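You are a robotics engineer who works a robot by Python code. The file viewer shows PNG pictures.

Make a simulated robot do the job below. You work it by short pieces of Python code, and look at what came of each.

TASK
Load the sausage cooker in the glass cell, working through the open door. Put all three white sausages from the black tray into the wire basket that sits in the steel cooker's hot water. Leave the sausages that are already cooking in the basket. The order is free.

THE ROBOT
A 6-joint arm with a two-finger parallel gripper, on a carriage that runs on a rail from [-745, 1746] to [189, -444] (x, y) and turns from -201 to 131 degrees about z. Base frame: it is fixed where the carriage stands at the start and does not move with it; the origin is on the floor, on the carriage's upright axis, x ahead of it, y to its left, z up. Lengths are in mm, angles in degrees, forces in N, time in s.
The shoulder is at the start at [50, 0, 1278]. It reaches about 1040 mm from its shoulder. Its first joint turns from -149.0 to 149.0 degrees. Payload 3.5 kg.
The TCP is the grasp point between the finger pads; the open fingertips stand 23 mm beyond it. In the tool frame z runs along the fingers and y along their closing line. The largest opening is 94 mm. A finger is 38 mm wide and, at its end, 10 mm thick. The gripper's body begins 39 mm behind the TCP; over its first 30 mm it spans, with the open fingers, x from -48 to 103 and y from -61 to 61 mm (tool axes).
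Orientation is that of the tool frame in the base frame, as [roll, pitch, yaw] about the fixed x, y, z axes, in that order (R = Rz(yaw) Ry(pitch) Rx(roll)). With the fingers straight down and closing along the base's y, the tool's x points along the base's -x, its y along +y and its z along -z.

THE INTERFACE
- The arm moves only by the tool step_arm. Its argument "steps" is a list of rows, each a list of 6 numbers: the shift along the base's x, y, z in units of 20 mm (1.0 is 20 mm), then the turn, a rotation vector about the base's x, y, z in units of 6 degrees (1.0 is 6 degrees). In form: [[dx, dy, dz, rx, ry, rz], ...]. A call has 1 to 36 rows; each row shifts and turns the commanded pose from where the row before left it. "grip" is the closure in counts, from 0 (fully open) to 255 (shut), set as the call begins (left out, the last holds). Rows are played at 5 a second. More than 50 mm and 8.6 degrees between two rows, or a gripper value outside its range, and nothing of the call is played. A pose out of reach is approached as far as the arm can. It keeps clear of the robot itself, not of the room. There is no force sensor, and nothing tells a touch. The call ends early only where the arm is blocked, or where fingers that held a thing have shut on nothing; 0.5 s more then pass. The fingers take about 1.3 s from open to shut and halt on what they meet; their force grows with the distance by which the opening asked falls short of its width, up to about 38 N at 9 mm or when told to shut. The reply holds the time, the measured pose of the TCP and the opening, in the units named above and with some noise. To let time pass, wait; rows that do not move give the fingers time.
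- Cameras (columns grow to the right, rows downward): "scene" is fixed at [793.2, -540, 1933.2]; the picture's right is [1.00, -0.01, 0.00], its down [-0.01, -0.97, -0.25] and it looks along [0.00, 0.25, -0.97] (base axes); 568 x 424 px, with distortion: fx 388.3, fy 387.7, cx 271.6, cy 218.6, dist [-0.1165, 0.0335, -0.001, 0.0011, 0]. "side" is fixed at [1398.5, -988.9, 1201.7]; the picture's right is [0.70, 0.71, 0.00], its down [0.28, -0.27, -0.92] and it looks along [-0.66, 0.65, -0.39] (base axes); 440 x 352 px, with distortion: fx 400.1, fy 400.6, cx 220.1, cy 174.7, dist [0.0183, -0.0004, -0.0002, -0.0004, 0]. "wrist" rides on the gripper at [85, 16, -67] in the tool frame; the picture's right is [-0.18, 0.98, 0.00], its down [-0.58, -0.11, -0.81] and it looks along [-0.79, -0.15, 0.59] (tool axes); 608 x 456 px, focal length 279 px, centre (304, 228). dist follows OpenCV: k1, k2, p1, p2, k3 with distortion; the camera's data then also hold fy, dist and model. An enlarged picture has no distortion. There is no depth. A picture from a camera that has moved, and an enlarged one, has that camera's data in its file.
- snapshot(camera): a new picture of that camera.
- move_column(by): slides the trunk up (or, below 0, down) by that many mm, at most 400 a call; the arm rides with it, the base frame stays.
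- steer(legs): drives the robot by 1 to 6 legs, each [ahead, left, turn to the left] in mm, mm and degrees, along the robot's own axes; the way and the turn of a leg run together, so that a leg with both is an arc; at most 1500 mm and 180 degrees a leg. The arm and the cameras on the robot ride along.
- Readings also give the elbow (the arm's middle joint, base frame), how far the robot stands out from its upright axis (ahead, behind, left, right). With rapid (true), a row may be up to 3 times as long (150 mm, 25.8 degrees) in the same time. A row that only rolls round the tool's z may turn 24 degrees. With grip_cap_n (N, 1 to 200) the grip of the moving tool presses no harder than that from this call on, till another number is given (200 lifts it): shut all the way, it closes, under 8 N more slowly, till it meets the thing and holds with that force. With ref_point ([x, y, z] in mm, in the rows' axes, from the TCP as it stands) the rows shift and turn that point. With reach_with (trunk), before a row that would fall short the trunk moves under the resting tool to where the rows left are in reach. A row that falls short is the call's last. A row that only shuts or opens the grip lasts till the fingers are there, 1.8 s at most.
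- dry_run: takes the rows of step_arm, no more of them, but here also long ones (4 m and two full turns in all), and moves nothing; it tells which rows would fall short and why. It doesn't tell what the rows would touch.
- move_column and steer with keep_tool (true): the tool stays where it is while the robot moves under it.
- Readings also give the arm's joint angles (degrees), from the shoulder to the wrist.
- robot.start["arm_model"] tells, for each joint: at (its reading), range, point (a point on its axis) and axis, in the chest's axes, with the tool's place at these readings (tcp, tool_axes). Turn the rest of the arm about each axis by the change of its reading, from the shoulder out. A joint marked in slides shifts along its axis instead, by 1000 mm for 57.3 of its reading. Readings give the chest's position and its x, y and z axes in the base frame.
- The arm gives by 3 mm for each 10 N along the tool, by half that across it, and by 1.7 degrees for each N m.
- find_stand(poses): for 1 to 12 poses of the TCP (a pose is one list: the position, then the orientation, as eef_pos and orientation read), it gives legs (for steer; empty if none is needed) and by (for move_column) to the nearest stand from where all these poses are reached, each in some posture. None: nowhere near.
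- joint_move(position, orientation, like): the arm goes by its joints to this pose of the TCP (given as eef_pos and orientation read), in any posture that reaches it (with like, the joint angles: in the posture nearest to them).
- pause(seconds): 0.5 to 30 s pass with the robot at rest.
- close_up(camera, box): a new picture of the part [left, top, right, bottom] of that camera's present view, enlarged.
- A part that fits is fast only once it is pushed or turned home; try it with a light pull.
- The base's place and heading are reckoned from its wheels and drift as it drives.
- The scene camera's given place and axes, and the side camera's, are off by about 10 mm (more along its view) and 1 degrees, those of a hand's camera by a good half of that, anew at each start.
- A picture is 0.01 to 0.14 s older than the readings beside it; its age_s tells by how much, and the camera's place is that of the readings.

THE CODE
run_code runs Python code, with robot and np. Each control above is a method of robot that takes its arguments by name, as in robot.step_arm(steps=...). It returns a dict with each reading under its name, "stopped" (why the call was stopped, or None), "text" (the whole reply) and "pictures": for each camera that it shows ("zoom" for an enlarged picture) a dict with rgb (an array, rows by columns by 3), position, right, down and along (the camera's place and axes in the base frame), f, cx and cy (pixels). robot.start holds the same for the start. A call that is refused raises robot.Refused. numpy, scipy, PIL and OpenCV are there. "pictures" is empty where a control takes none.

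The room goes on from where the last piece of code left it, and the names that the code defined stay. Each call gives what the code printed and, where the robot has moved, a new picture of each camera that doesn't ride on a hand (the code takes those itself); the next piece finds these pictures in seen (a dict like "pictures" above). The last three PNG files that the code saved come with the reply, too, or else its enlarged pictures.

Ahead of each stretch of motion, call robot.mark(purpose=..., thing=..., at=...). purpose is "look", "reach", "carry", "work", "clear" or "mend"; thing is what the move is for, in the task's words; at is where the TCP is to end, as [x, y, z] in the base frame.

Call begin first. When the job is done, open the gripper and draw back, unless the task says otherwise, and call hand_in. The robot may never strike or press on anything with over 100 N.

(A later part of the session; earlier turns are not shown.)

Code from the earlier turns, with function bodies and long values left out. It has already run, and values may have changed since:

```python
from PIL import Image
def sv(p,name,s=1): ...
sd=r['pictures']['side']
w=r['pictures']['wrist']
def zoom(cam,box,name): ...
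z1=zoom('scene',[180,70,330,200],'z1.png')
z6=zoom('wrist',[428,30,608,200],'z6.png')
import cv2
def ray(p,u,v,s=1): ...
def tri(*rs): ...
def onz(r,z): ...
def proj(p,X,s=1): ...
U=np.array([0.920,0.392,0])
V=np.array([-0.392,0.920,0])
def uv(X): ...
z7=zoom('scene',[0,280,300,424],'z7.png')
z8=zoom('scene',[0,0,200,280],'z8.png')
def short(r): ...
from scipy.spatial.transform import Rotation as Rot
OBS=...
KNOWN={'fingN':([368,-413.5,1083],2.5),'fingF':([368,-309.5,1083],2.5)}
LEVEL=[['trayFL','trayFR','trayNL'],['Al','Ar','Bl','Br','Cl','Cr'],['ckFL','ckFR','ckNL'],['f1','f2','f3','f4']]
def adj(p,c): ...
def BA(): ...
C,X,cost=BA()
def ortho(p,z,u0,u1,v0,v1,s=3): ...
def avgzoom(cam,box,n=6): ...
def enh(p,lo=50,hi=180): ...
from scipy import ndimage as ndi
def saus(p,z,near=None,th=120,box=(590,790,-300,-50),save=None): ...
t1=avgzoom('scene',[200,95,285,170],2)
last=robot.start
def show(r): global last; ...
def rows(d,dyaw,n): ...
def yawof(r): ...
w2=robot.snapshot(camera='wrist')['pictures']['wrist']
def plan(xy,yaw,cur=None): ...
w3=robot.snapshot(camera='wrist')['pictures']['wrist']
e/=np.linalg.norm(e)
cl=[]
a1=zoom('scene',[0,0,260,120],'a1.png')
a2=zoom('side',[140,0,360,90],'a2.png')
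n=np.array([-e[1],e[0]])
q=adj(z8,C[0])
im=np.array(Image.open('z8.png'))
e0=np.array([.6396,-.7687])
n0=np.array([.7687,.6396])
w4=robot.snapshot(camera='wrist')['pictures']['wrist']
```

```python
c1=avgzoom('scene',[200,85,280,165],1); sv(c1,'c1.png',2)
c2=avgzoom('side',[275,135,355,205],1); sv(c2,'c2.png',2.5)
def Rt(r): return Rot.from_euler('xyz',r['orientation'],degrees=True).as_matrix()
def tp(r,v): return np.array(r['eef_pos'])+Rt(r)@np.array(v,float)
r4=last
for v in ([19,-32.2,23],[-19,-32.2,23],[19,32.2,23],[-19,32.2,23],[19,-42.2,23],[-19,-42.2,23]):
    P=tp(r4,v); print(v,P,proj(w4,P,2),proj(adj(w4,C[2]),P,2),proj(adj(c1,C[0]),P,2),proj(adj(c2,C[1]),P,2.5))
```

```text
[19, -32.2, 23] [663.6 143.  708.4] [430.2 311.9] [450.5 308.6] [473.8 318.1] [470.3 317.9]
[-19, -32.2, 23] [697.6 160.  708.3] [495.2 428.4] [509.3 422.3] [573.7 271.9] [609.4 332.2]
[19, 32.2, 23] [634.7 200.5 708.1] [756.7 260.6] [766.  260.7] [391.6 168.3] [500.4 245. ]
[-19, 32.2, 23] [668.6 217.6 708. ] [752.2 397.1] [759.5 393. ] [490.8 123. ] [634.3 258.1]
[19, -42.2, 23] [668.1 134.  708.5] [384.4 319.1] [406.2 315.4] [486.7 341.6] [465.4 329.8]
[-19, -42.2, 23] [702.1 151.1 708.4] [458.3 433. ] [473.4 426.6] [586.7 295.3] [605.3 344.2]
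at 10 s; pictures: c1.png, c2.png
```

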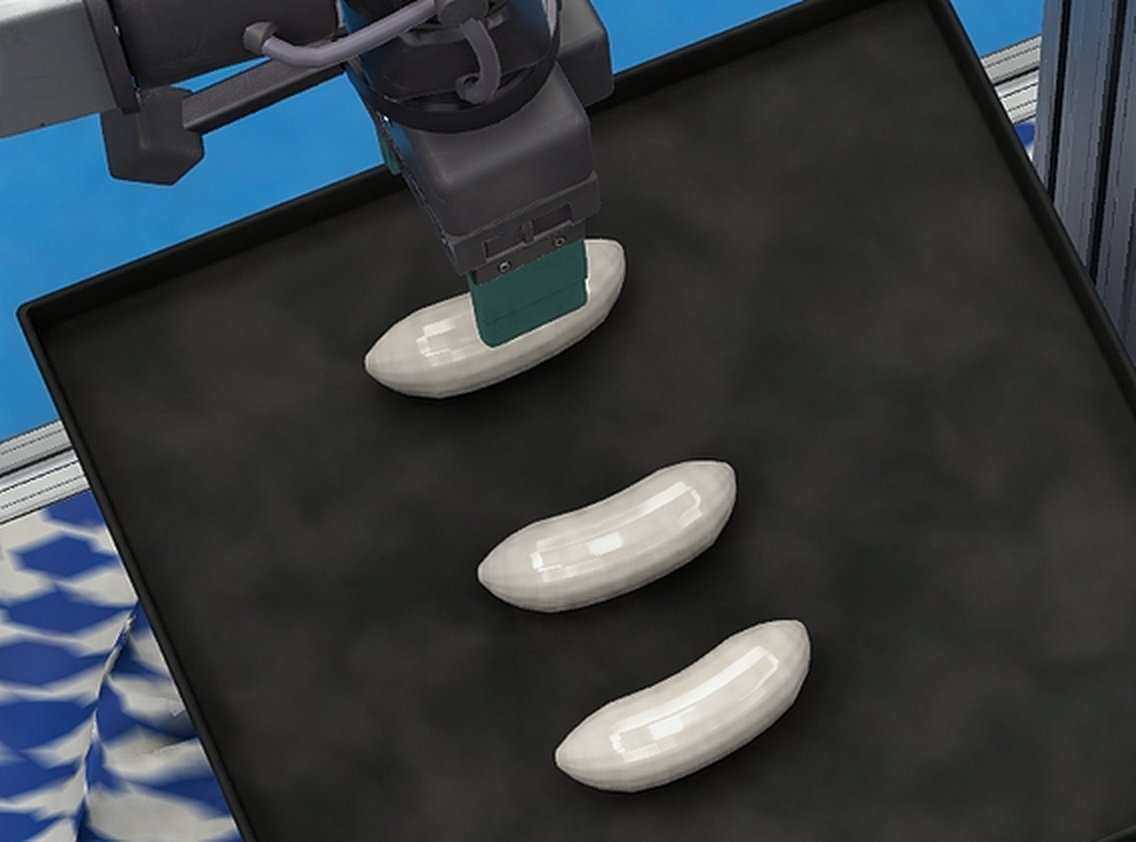

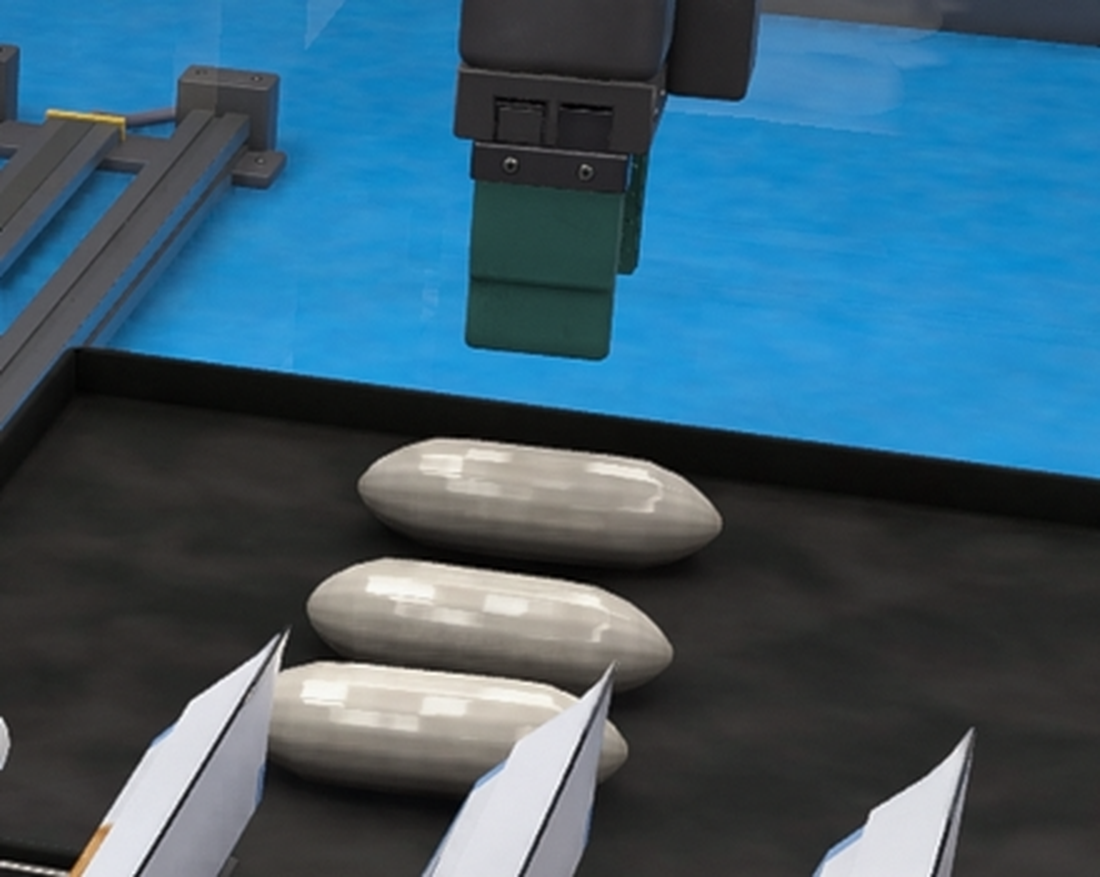

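```python
OBS['Al']=[(c1,365,363,2),(c2,358,486,2.5),(z6,903,198,1.5),(w2,724,99,1.5),(w4,620,8,2)]
OBS['Ar']=[(c1,622,244,2),(c2,722,523,2.5)]
OBS['Bl']=[(c1,478,573,2),(c2,307,607,2.5),(z6,670,310,1.5),(w2,642,132,1.5),(w4,270,87,2)]
OBS['Br']=[(c1,731,466,2),(c2,673,652,2.5)]
OBS['Cl']=[(c1,556,758,2),(z6,498,379,1.5),(w2,581,153,1.5),(w4,8,118,2)]
OBS['Cr']=[(c1,801,622,2),(c2,627,749,2.5)]
OBS['trayNL'].append((w2,481,103,1.5)); OBS['trayFR']+=[(w2,759,232,1.5),(w3,535,135,1.5)]
OBS['trayNR']=[(z1,469,286,1),(w2,549,289,1.5),(w3,286,163,1.5)]; LEVEL[0].append('trayNR')
OBS['g1']=[(c1,488,350,2),(c2,465,346,2.5)];KNOWN['g1']=(tp(r4,[19,-42.2,23]),1.2)
OBS['g2']=[(c1,590,303,2),(c2,608,361,2.5)];KNOWN['g2']=(tp(r4,[-19,-42.2,23]),1.2)
for k,v,px in (('h1',[19,-32.2,23],(468,315)),('h2',[19,32.2,23],(768,266)),('h3',[-19,-32.2,23],(520,420)),('h4',[-19,32.2,23],(760,388))):
    OBS[k]=[(w4,*px,2),(w4,px[0]+.01,px[1],2)];KNOWN[k]=(tp(r4,v),1.5)
_tri=tri
def tri(*rs):
    if len(rs)==2 and np.allclose(rs[0][0],rs[1][0]): return rs[0][0]+120*rs[0][1],None
    return _tri(*rs)
C,X,cost=BA(); print(np.round(C,2).tolist(),cost)
for n in X: print(n,X[n],uv(X[n]), (X[n]-KNOWN[n][0]) if n in KNOWN else '')
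zs=X['Al'][2]
S=saus(adj(t1,C[0]),zs); saus(adj(w4,C[2]),zs)
# tray floor from far-left inner corner
a=tri(ray(adj(c1,C[0]),29,316,2),ray(adj(c2,C[1]),77,350,2.5)); b=tri(ray(adj(c1,C[0]),41,337,2),ray(adj(c2,C[1]),77,394,2.5)); print(a,b)
```

```text
[[0.1, 0.69, -1.75, -0.35, 0.24, 0.08], [-2.97, -1.89, 4.54, 0.48, -0.63, 0.38], [-4.71, 1.92, -11.45, -0.25, -0.09, -0.09]] 26.115923339027383
trayFL [493.3 190.7 640.8] [528.6 -17.9 640.8] 
trayFR [821.  326.3 641.8] [883.2 -21.6 641.8] 
trayNL [ 624.3 -129.8  638.5] [ 523.4 -364.1  638.5] 
Al [618.5 164.4 644.4] [633.5 -91.2 644.4] 
Ar [709.5 210.7 644.7] [735.3 -84.3 644.7] 
Bl [659.3  82.5 645. ] [ 638.9 -182.5  645. ] 
Br [748.7 122.6 644.7] [ 736.8 -180.7  644.7] 
Cl [687.3  12.9 644.9] [ 637.4 -257.6  644.9] 
Cr [773.2  62.1 644.6] [ 735.7 -245.9  644.6] 
ckFL [ 830.7 -534.3  797.8] [ 554.8 -817.2  797.8] 
ckFR [1058.6 -435.1  798.8] [ 803.3 -815.3  798.8] 
ckNL [ 951.1 -819.1  798.2] [  553.9 -1126.4   798.2] 
hb [ 939.4 -469.4  822.8] [ 680.3 -800.2  822.8] 
he [ 896.3 -364.2  832.7] [ 681.8 -686.4  832.7] 
bFL [ 886.1 -559.4  773.4] [ 595.9 -862.   773.4] 
f1 [ 878.8 -585.4  781.7] [ 579.  -883.1  781.7] 
f2 [1022.3 -523.3  781.6] [ 735.3 -882.2  781.6] 
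f3 [ 952.6 -744.   781.3] [  584.7 -1057.9   781.3] 
f4 [1064.1 -660.   781.1] [  720.3 -1024.4   781.1] 
fingN [ 368.8 -411.4 1083.9] [ 178.1 -523.1 1083.9] [0.8 2.1 0.9]
fingF [ 367.7 -308.6 1083. ] [ 217.3 -428.  1083. ] [-0.3  0.9  0. ]
bag0 [ 720.9 -136.   738.6] [ 609.9 -407.7  738.6] 
bag1 [ 790.2 -118.   738.1] [ 680.8 -418.3  738.1] 
bag2 [855.9 -86.1 741.2] [ 753.7 -414.7  741.2] 
bag3 [930.  -63.6 742.2] [ 830.6 -423.   742.2] 
bag4 [995.9 -39.2 741.1] [ 900.9 -426.5  741.1] 
trayNR [954.9   9.7 640.4] [ 882.3 -365.4  640.4] 
g1 [668.3 134.2 708.4] [ 667.4 -138.5  708.4] [ 0.2  0.1 -0. ]
g2 [702.6 151.4 708.4] [ 705.7 -136.2  708.4] [0.5 0.2 0. ]
h1 [663.8 142.8 708.6] [ 666.7 -128.8  708.6] [ 0.2 -0.1  0.2]
h2 [634.2 200.7 707.9] [662.1 -64.  707.9] [-0.5  0.1 -0.2]
h3 [697.5 159.6 708.2] [ 704.2 -126.6  708.2] [-0.1 -0.4 -0.2]
h4 [668.  217.3 707.2] [699.8 -61.9 707.2] [-0.6 -0.2 -0.8]
grasp [667.  181.4] centroid [666.3 182.9] ang 26.7 len 102.4 dia 31.8 padspan 33.3 bbox 34.4
grasp [707.3  95.6] centroid [706.6  97.2] ang 23.8 len 98.0 dia 30.7 padspan 32.7 bbox 33.7
grasp [735.1  29.5] centroid [734.5  30.5] ang 30.0 len 100.0 dia 31.3 padspan 33.0 bbox 33.9
grasp [672.3 176.6] centroid [671.4 178.4] ang 25.9 len 105.4 dia 33.1 padspan 34.7 bbox 36.9
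grasp [716.5  86.4] centroid [715.7  88.3] ang 21.3 len 102.3 dia 35.4 padspan 38.4 bbox 42.3
grasp [749.  18.] centroid [748.   20.1] ang 26.2 len 102.3 dia 40.5 padspan 45.6 bbox 52.1
(array([498. , 182.5, 649.2]), array([0.3, 0.3])) (array([499.4, 181.9, 635.1]), array([0.2, 0.2]))
at 10 s; pictures: none, as the robot has not moved
```

```python
for n in ('Al','Bl','Cl','Ar','Br','Cr','h1','h2','h3','h4','g1','g2','trayFR','trayNR','trayNL','trayFL'):
    print(n,[np.round((proj(adj(p,C[p['cam']]),X[n],s)-[u,v])/s/p['f']*np.dot(X[n]-p['position'],p['along']),1).tolist() for p,u,v,s in OBS[n]])
for z in (645,650):
    print(z); saus(adj(t1,C[0]),z,th=75); saus(adj(w4,C[2]),z,th=100)
print(tri(ray(adj(c1,C[0]),18,309,2),ray(adj(c2,C[1]),73,346,2.5)))
print(w4['position'],tp(r4,[85,16,-67]))
```

```text
Al [[0.9, 0.3], [1.5, -0.9], [0.8, -0.3], [-1.4, -0.1], [-0.2, -0.0]]
Bl [[0.3, -0.3], [1.1, -1.9], [-1.5, -0.7], [1.6, 1.2], [0.0, -0.1]]
Cl [[0.4, -1.1], [-0.9, 0.1], [4.1, 1.1], [0.0, -0.2]]
Ar [[-0.1, 0.2], [0.2, -0.1]]
Br [[0.1, -0.0], [-0.1, -0.1]]
Cr [[0.3, 0.0], [-0.2, -0.4]]
h1 [[0.0, -0.0], [0.0, -0.0]]
h2 [[-0.0, 0.0], [-0.0, 0.0]]
h3 [[0.0, 0.0], [0.0, 0.0]]
h4 [[0.0, 0.0], [0.0, 0.0]]
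g1 [[0.1, -0.0], [-0.5, -0.1]]
g2 [[-0.3, 0.1], [-0.9, -0.1]]
trayFR [[0.7, 1.4], [0.2, 4.8], [0.5, -2.2], [1.6, 0.2]]
trayNR [[0.1, -1.6], [-2.4, -1.4], [-0.5, 0.2]]
trayNL [[-5.8, 1.4], [-0.5, -0.8], [1.8, 2.7], [-1.3, 0.3]]
trayFL [[0.1, -0.9], [-0.8, 3.3]]
645
grasp [667.6 178.9] centroid [666.8 180.4] ang 27.2 len 103.1 dia 36.9 padspan 38.1 bbox 39.1
grasp [707.8  93.4] centroid [707.   95.3] ang 24.2 len 98.7 dia 35.7 padspan 37.0 bbox 38.1
grasp [735.4  27.6] centroid [734.8  28.6] ang 30.5 len 100.8 dia 35.3 padspan 37.0 bbox 37.4
grasp [671.8 176.8] centroid [671.  178.3] ang 26.0 len 105.8 dia 33.5 padspan 35.8 bbox 37.3
grasp [715.3  88.1] centroid [714.8  89.2] ang 21.1 len 102.3 dia 38.1 padspan 41.8 bbox 44.0
grasp [747.5  19.8] centroid [746.7  21.4] ang 25.6 len 102.4 dia 45.0 padspan 49.7 bbox 54.4
650
grasp [668.  176.2] centroid [667.3 177.6] ang 27.2 len 102.7 dia 36.6 padspan 38.2 bbox 39.1
grasp [708.1  91. ] centroid [707.3  92.8] ang 24.3 len 98.4 dia 35.4 padspan 37.0 bbox 37.9
grasp [735.4  25. ] centroid [734.7  26.4] ang 30.0 len 100.4 dia 35.1 padspan 36.5 bbox 37.5
grasp [668.7 176. ] centroid [668.  177.4] ang 26.0 len 102.4 dia 32.7 padspan 34.9 bbox 36.2
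grasp [710.9  90.1] centroid [710.4  91.2] ang 21.1 len 99.3 dia 37.0 padspan 40.8 bbox 42.6
grasp [742.1  23.9] centroid [741.5  25.2] ang 25.3 len 99.4 dia 43.4 padspan 48.6 bbox 52.8
(array([493.9, 185.7, 648.6]), array([0.4, 0.4]))
[582.7 157.3 798.1] [582.9 156.9 798.3]
at 10 s; pictures: none, as the robot has not moved
```

```python
show(robot.move_column(by=-71))
w5=robot.snapshot(camera='wrist')['pictures']['wrist']; w5['cam']=2; sv(w5,'wrist0.png',1.5)
show(robot.step_arm(steps=[[0,0,0,0,0,0]],grip=255,grip_cap_n=10))
w6=robot.snapshot(camera='wrist')['pictures']['wrist']; w6['cam']=2; sv(w6,'wrist.png',1.5)
c2b=avgzoom('side',[275,135,355,205],1); sv(c2b,'c2.png',2)
```

```text
{'stopped': None, 'time_s': 10.9, 'eef_pos': [667.0, 180.6, 660.7], 'orientation': [-179.7, -0.1, -153.3], 'width': 64.4, 'joint angles': [-16.3, 0.0, 6.9, 6.9, -0.2, -89.9, -10.4], 'chest position': [-0.7, 0.0, 832.1], 'robot x, y, heading': [2.4, 1.9, -0.1]}
{'stopped': None, 'time_s': 14.3, 'eef_pos': [667.1, 180.8, 660.9], 'orientation': [-179.6, -0.1, -153.3], 'width': 24.0, 'joint angles': [-16.4, 0.0, 6.9, 6.9, -0.3, -89.9, -10.3], 'chest position': [-0.8, 0.0, 832.2], 'robot x, y, heading': [2.4, 1.9, -0.1]}
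at 14 s; pictures: scene, side, wrist0.png, wrist.png, c2.png
```

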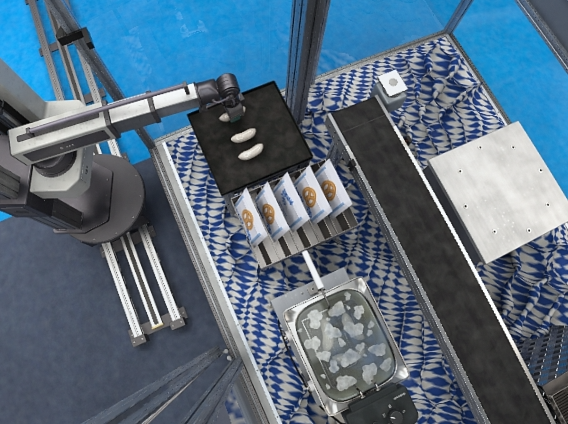

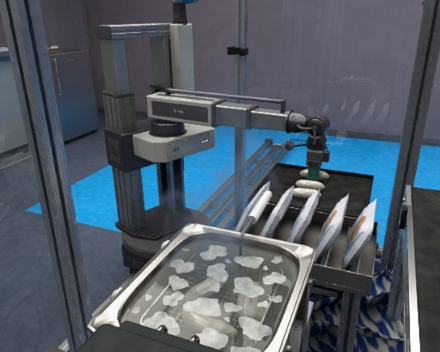

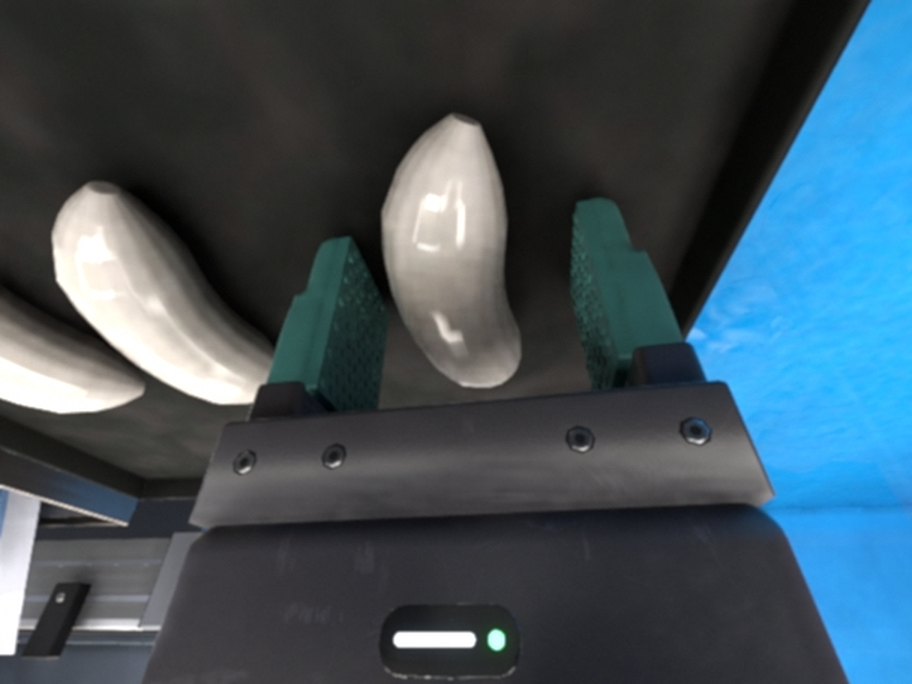

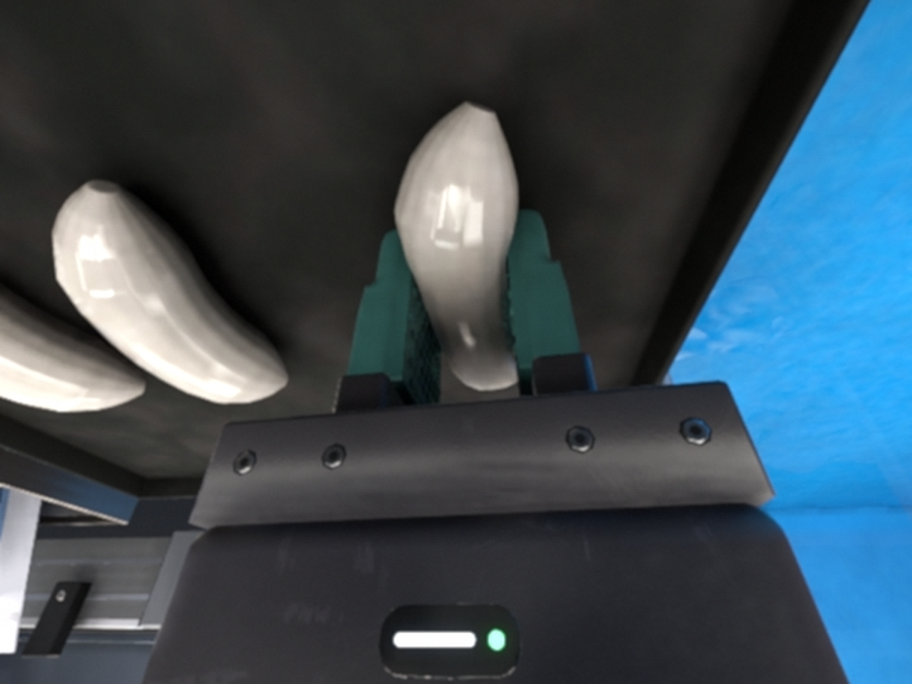

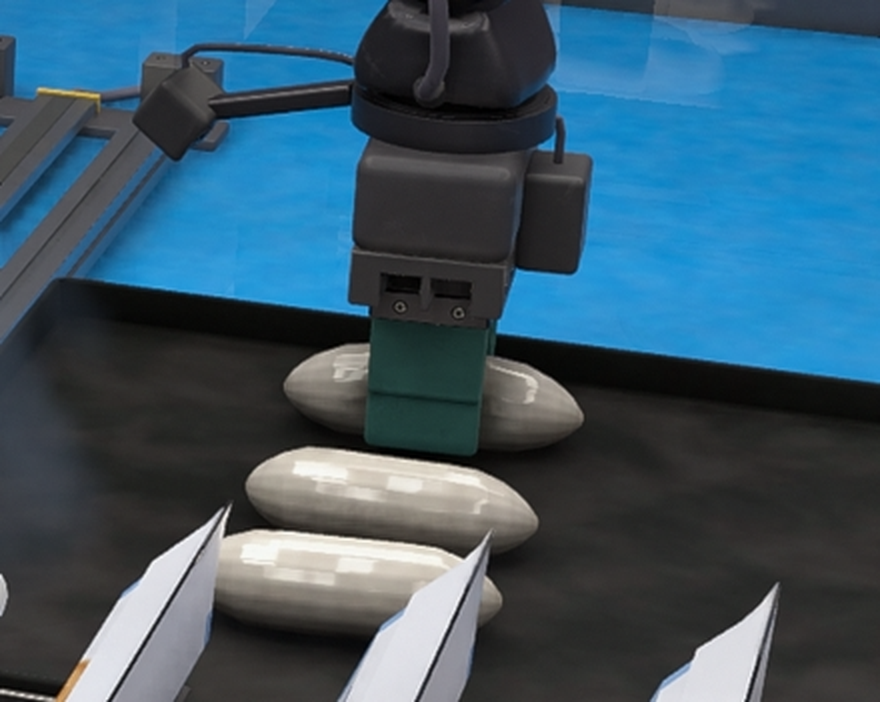

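```python
def xy(u,v): return (u*U+v*V)[:2]
robot.mark(purpose='carry',thing='first white sausage to the wire basket',at=[*map(float,np.round(xy(686,-940))),812])
show(robot.move_column(by=240))
w7=robot.snapshot(camera='wrist')['pictures']['wrist']; w7['cam']=2; sv(w7,'wrist.png',1.5)
im=np.full((900,900,3),255,np.uint8)
def P2(u,v): return (int((u+100)),int(-300-v))
def line(p,px,s,col):
    o,d=ray(adj(p,C[p['cam']]),*px,s); a=uv(o); b=uv(o+d/np.linalg.norm(d[:2])*2000); cv2.line(im,P2(*a[:2]),P2(*b[:2]),col,1); return a[:2],(b-a)[:2]/2000
L={}
for k,px in dict(s1=(205,842),s2=(500,842),s3=(622,842),s4=(775,842)).items(): L[k]=line(z7,px,2,(255,0,0))
for k,px in dict(d1=(0,100),d2=(90,0),d3=(225,790)).items(): L[k]=line(sd,px,2.5,(0,160,0))
for k,px in dict(w1=(145,680),w2=(25,680),w3=(325,150)).items(): L[k]=line(w,px,1.5,(0,0,255))
for a in range(-100,800,100):
    for b in range(-1200,-300,100): cv2.circle(im,P2(a,b),2,(0,0,0),-1); cv2.putText(im,f'{a},{b}',P2(a,b),0,.35,(0,0,0))
for t in ((686,-940),(683,-1050)): cv2.line(im,P2(46,-465),P2(*t),(200,0,200),1)
Image.fromarray(im).save('map.png')
d1=zoom('side',[0,0,140,352],'d1.png'); sv(d1,'d1.png',2)
```

```text
{'stopped': 'the held thing left the tool; the commanded pose is now the measured one', 'time_s': 16.4, 'eef_pos': [667.4, 181.0, 765.6], 'orientation': [-180.0, 0.3, -153.3], 'width': 23.7, 'joint angles': [-16.3, 0.0, 6.9, 6.9, 0.1, -89.7, -10.4], 'chest position': [0.2, 0.4, 937.5], 'robot x, y, heading': [2.4, 1.9, -0.1]}
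d1.png (351, 440, 3) {'position': array([1398.5, -988.9, 1201.7]), 'right': array([0.7, 0.7, 0. ]), 'down': array([ 0.3, -0.3, -0.9]), 'along': array([-0.7,  0.6, -0.4]), 'f': 400.9, 'cx': 222.9, 'cy': 173.9, 'age_s': 0.085}
at 17 s; pictures: scene, side, wrist.png, map.png, d1.png
```

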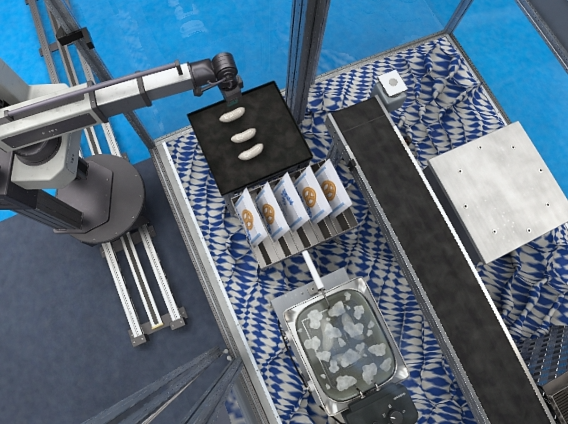

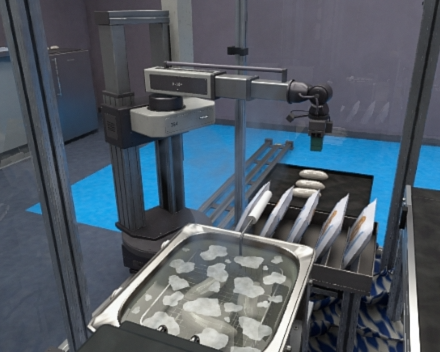

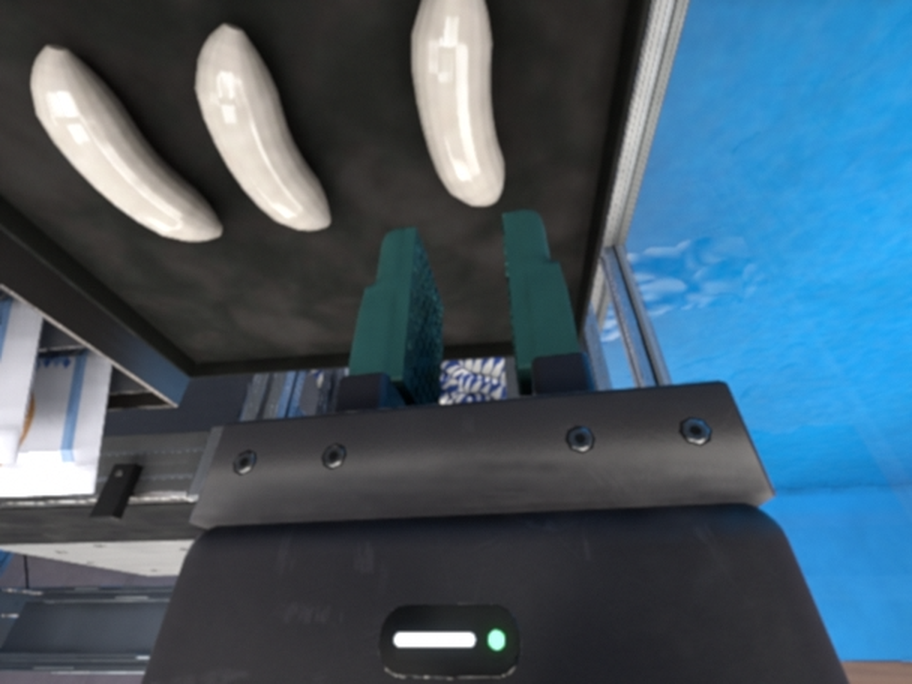

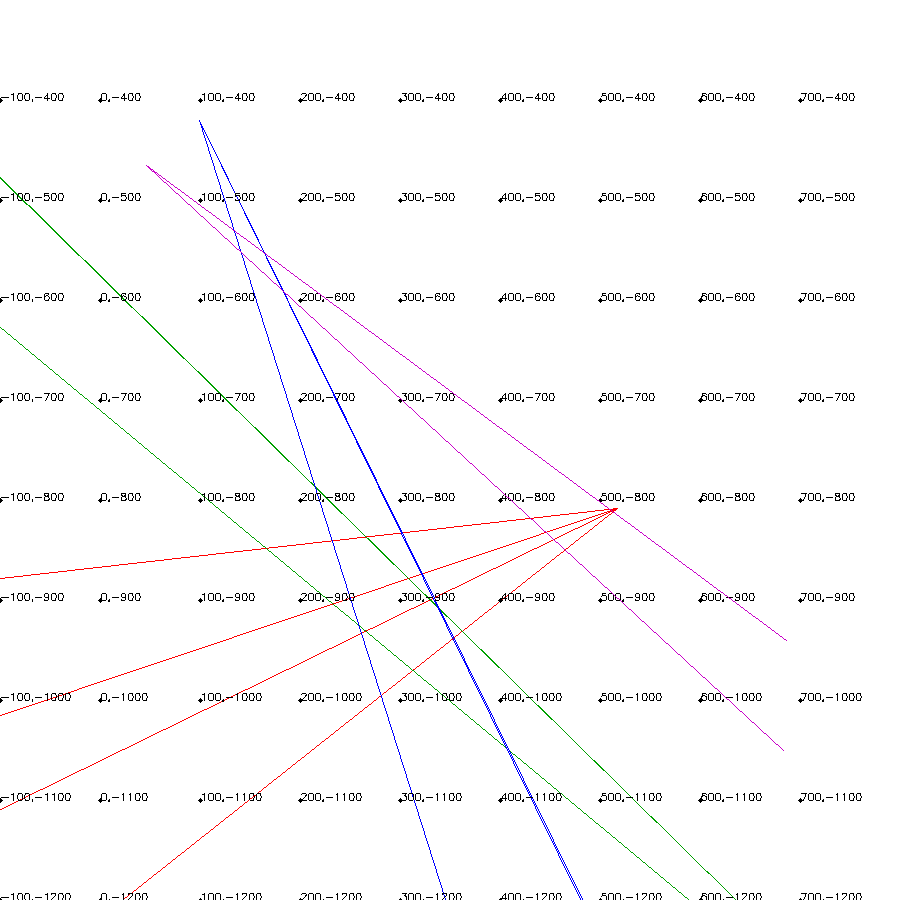

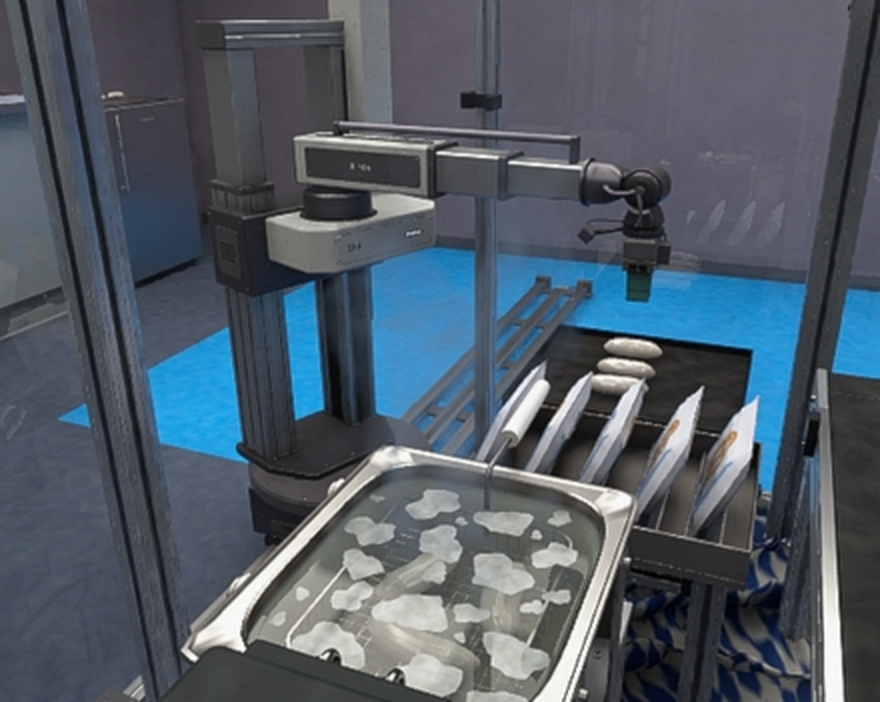

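```python
print(last['text'])
t2=avgzoom('scene',[200,85,280,165],1); sv(t2,'c1.png',2)
c3=avgzoom('side',[275,135,355,205],1); sv(c3,'c2.png',2.5)
saus(adj(t2,C[0]),650,th=75)
f1=avgzoom('wrist',[220,110,400,290],1); sv(f1,'f1.png',1.5)
r=robot.snapshot(camera='wrist'); print(r['text'])
for nm,a,b,c in (('Bl',(270,87),(103,187),(232,27)),):
    print(tri(ray(adj(w4,C[2]),*a,2),ray(adj(w5,C[2]),*b,1.5),ray(adj(w7,C[2]),*c,1.5)))
print(tri(ray(adj(w4,C[2]),620,8,2),ray(adj(w5,C[2]),466,119,1.5)))
print('floor corner',tri(ray(adj(w4,C[2]),245,530,2),ray(adj(w5,C[2]),146,479,1.5),ray(adj(w7,C[2]),196,362,1.5)))
print('rim corner',tri(ray(adj(w4,C[2]),235,549,2),ray(adj(w5,C[2]),139,498,1.5),ray(adj(w7,C[2]),190,376,1.5)))
```

```text
time_s: 16.4
eef_pos: [667.4, 181.0, 765.6]
orientation: [-180.0, 0.3, -153.3]
width: 23.7
joint angles: [-16.3, 0.0, 6.9, 6.9, 0.1, -89.7, -10.4]
elbow: [571.6, 152.1, 937.1]
trunk travel left (down, up): [-464.0, 506.0]
robot x, y, heading: [2.4, 1.9, -0.1]
stands out: [717.0, 939.0, 1986.0, 684.0]
chest position: [0.2, 0.4, 937.5]
chest axes: [[1.0, 0.0, -0.0003], [0.0, 1.0, -0.0002], [0.0003, 0.0002, 1.0]]
stopped: the held thing left the tool; the commanded pose is now the measured one
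grasp [665.3 175.9] centroid [664.7 177.1] ang 26.8 len 103.0 dia 37.1 padspan 38.2 bbox 39.1
grasp [707.7  91.2] centroid [707.1  92.6] ang 24.4 len 98.4 dia 34.4 padspan 36.5 bbox 37.3
grasp [735.2  24.9] centroid [734.4  26.2] ang 30.0 len 100.3 dia 35.2 padspan 36.5 bbox 37.5
taken
(array([660.1,  82.5, 643.7]), array([0.5, 0.7, 0.3]))
(array([617.6, 164.1, 648. ]), array([0.2, 0.2]))
floor corner (array([951.4,  11.1, 633.2]), array([1.2, 0.6, 0.6]))
rim corner (array([954.1,  10.1, 646.4]), array([0.4, 0.3, 0.4]))
at 17 s; pictures: c1.png, c2.png, f1.png
```

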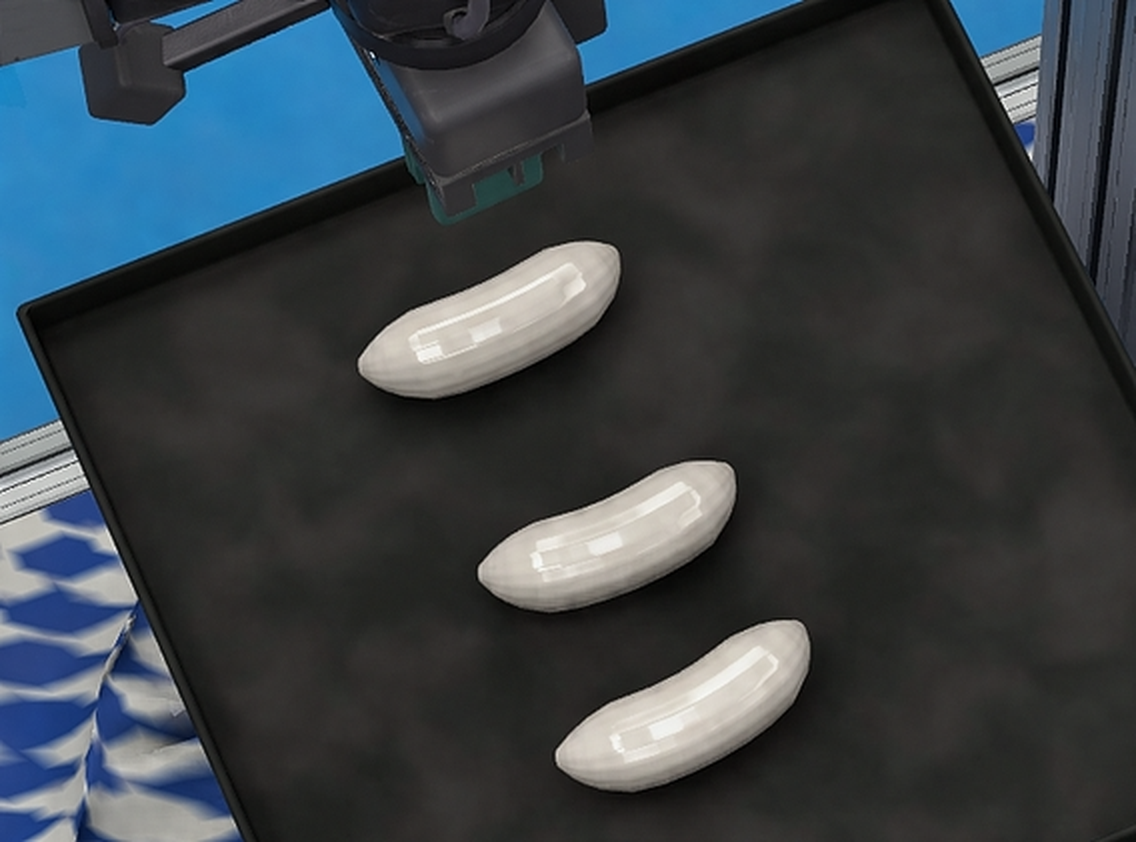

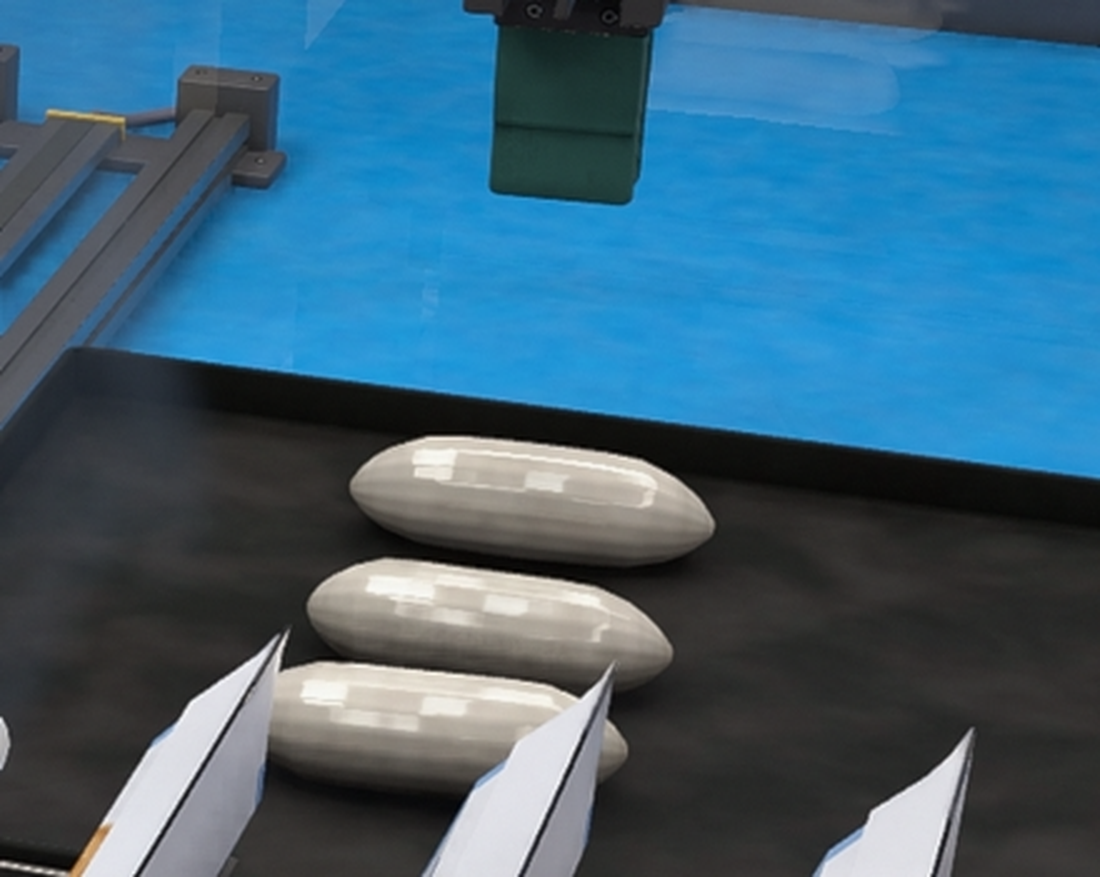

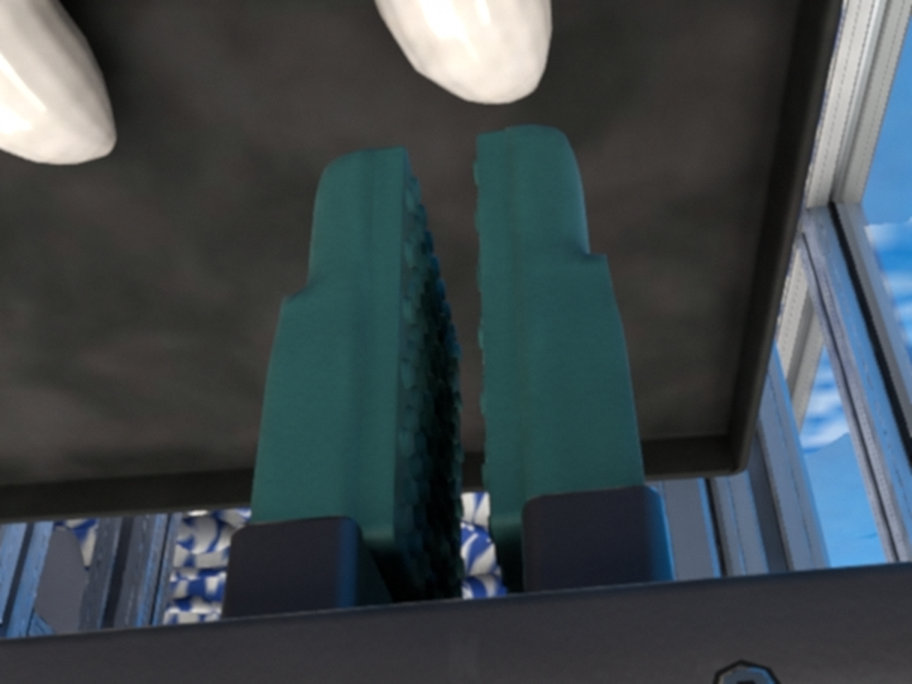

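```python
robot.mark(purpose='mend',thing='first white sausage, which slipped back on the tray',at=[665.5,176.5,657.5])
st=plan((665.5,176.5),26.7)
show(robot.step_arm(steps=st,grip=95,grip_cap_n=200))
show(robot.move_column(by=float(657.6+171.4-last['chest position'][2])))
show(robot.step_arm(steps=[[0,0,0,0,0,0]],grip=206))
w6=robot.snapshot(camera='wrist')['pictures']['wrist']; w6['cam']=2; sv(w6,'wrist.png',1.5)
c2b=avgzoom('side',[275,135,355,205],1); sv(c2b,'c2.png',2.5)
```

```text
n 2 ok dz [-2.5, -2.0, -1.5, -1.0, -0.5, 0.0, 0.5, 1.0, 1.5, 2.0]
{'stopped': None, 'time_s': 18.4, 'eef_pos': [664.5, 176.5, 766.9], 'orientation': [-180.0, 0.3, -153.3], 'width': 52.3, 'joint angles': [-16.0, 0.0, 6.9, 6.9, 0.1, -89.7, -10.7], 'chest position': [0.3, -0.2, 938.7], 'robot x, y, heading': [2.4, 1.9, -0.1]}
{'stopped': None, 'time_s': 20.3, 'eef_pos': [665.7, 177.5, 657.2], 'orientation': [-180.0, 0.2, -153.3], 'width': 59.3, 'joint angles': [-16.0, 0.0, 6.9, 6.9, 0.1, -89.8, -10.7], 'chest position': [-0.8, 0.2, 830.0], 'robot x, y, heading': [2.4, 1.9, -0.1]}
{'stopped': None, 'time_s': 21.2, 'eef_pos': [665.7, 177.2, 657.4], 'orientation': [-180.0, 0.3, -153.3], 'width': 21.0, 'joint angles': [-16.0, 0.0, 6.9, 6.9, 0.0, -89.8, -10.7], 'chest position': [-0.9, 0.1, 830.2], 'robot x, y, heading': [2.4, 1.9, -0.1]}
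at 21 s; pictures: scene, side, wrist.png, c2.png
```

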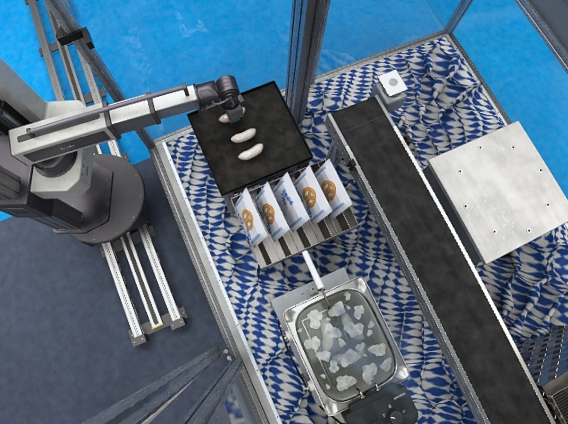

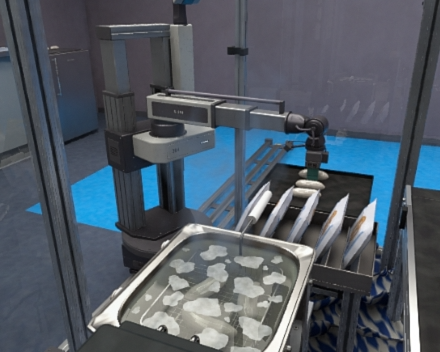

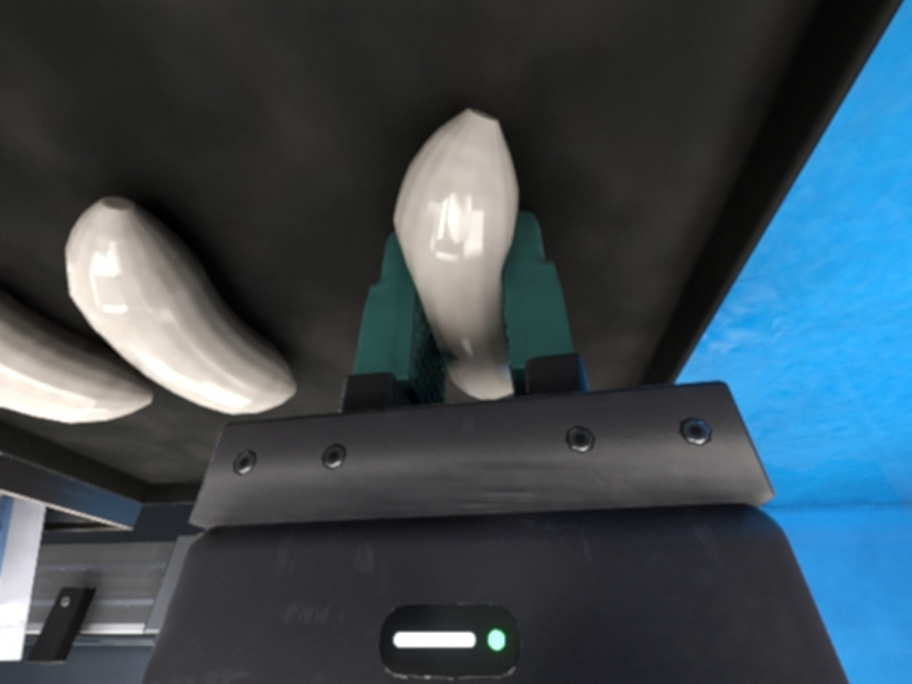

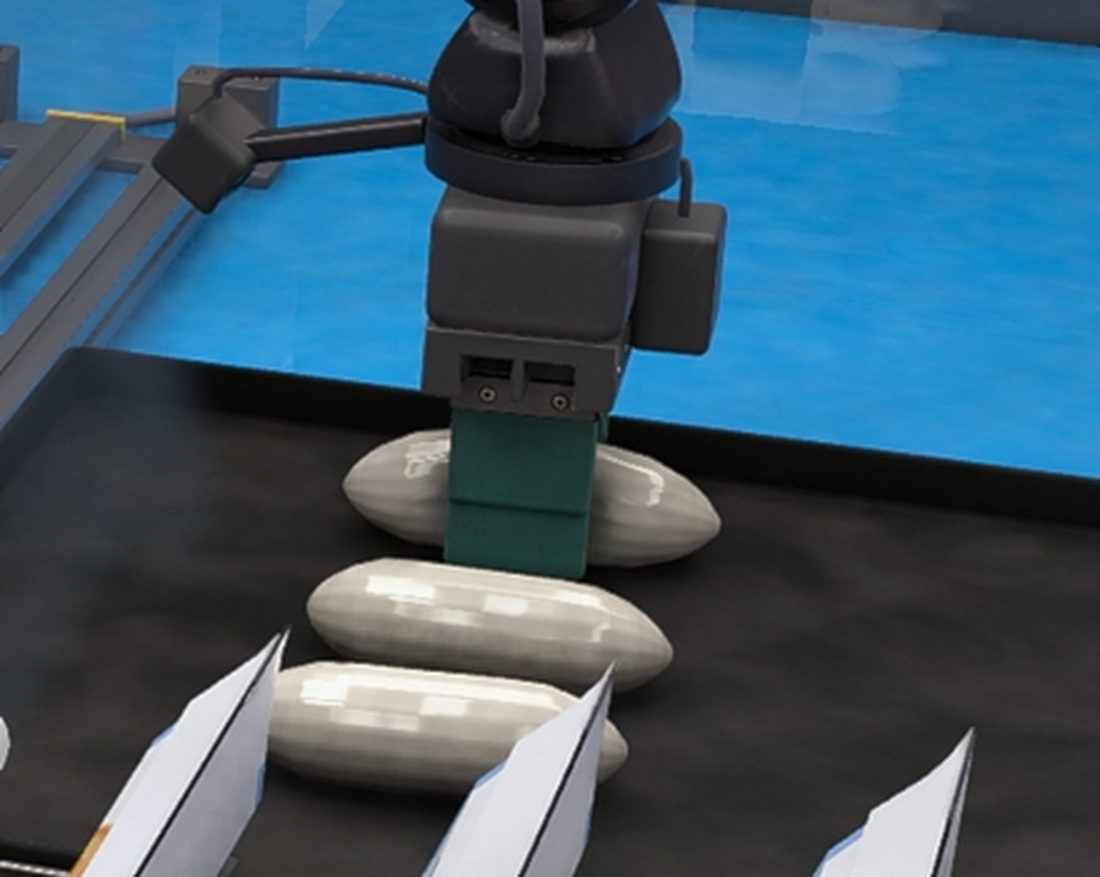

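```python
robot.mark(purpose='carry',thing='first white sausage to the wire basket',at=[*map(float,np.round(xy(686,-940))),812])
show(robot.move_column(by=30))
w8=robot.snapshot(camera='wrist')['pictures']['wrist']; w8['cam']=2; sv(w8,'wrist.png',1.5)
c2b=avgzoom('side',[275,135,355,205],1); sv(c2b,'c2.png',2.5)
```

```text
{'stopped': None, 'time_s': 22.1, 'eef_pos': [665.9, 177.4, 687.4], 'orientation': [-180.0, 0.2, -153.3], 'width': 20.2, 'joint angles': [-15.9, 0.0, 6.9, 6.9, 0.1, -89.8, -10.7], 'chest position': [-0.2, 0.7, 859.6], 'robot x, y, heading': [2.4, 1.9, -0.1]}
at 22 s; pictures: scene, side, wrist.png, c2.png
```

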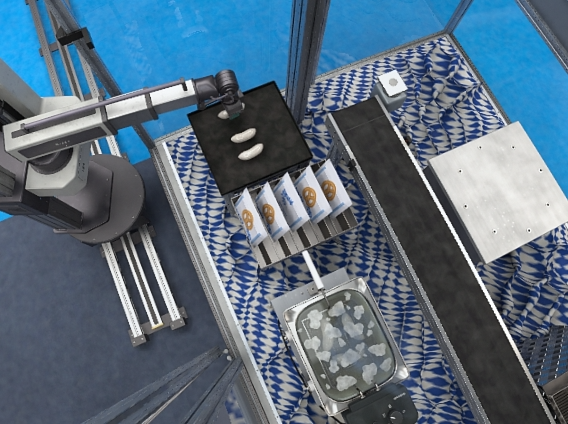

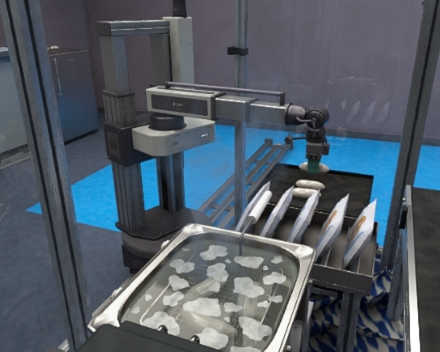

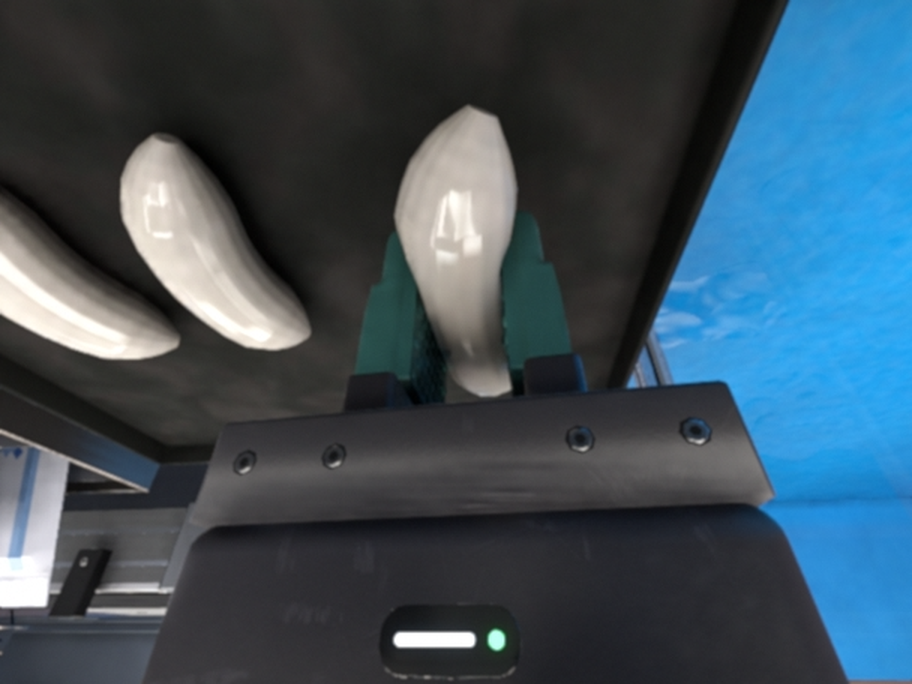

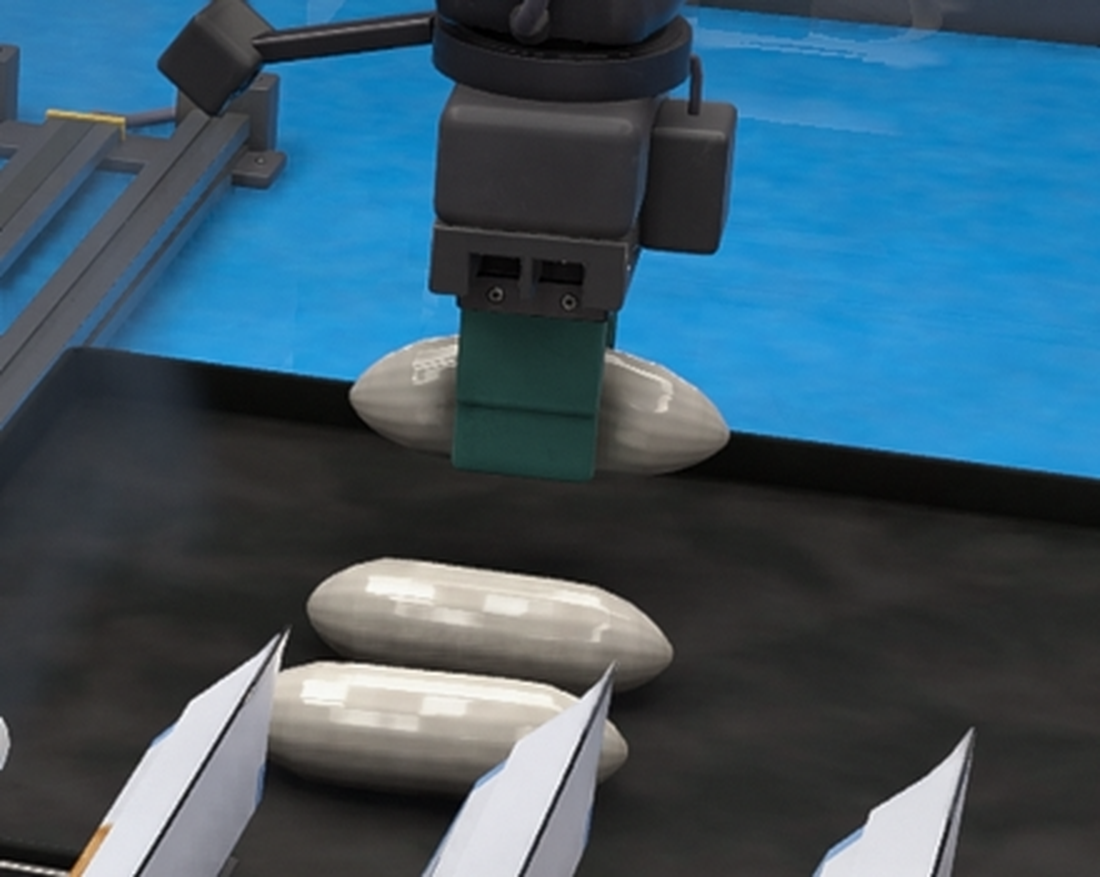

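```python
def tipmeas(p):
    im=np.asarray(p['rgb'],float); m=(im.min(2)>90)&(abs(im[...,0]-im[...,2])<40)
    m[:,:255]=0;m[:,355:]=0;m[268:]=0
    lab,n=ndi.label(m); 
    if n==0: return None
    i=np.argmax(np.bincount(lab.ravel())[1:])+1; yy,xx=np.nonzero(lab==i); return int(yy.min()),int(yy.max()),round(float(yy.mean()),2),round(float(xx.mean()),2),len(yy)
print(tipmeas(w6),tipmeas(w8))
w9=robot.snapshot(camera='wrist')['pictures']['wrist']; print(tipmeas(w9))
show(robot.pause(seconds=0.5))
w9=robot.snapshot(camera='wrist')['pictures']['wrist']; print(tipmeas(w9)); sv(w9,'wrist.png',1.5)
c2b=avgzoom('side',[275,135,355,205],1); sv(c2b,'c2.png',2.5)
```

```text
(73, 235, 147.57, 305.51, 8898) (71, 234, 145.43, 305.32, 8820)
(71, 234, 145.24, 305.29, 8786)
{'stopped': None, 'time_s': 22.6, 'eef_pos': [664.4, 176.8, 687.0], 'orientation': [-180.0, 0.2, -153.3], 'width': 20.2, 'joint angles': [-15.9, 0.0, 6.9, 6.9, 0.1, -89.8, -10.7], 'chest position': [0.1, 0.2, 859.5], 'robot x, y, heading': [2.4, 1.9, -0.1]}
(71, 235, 145.66, 305.26, 8926)
at 23 s; pictures: scene, side, wrist.png, c2.png
```

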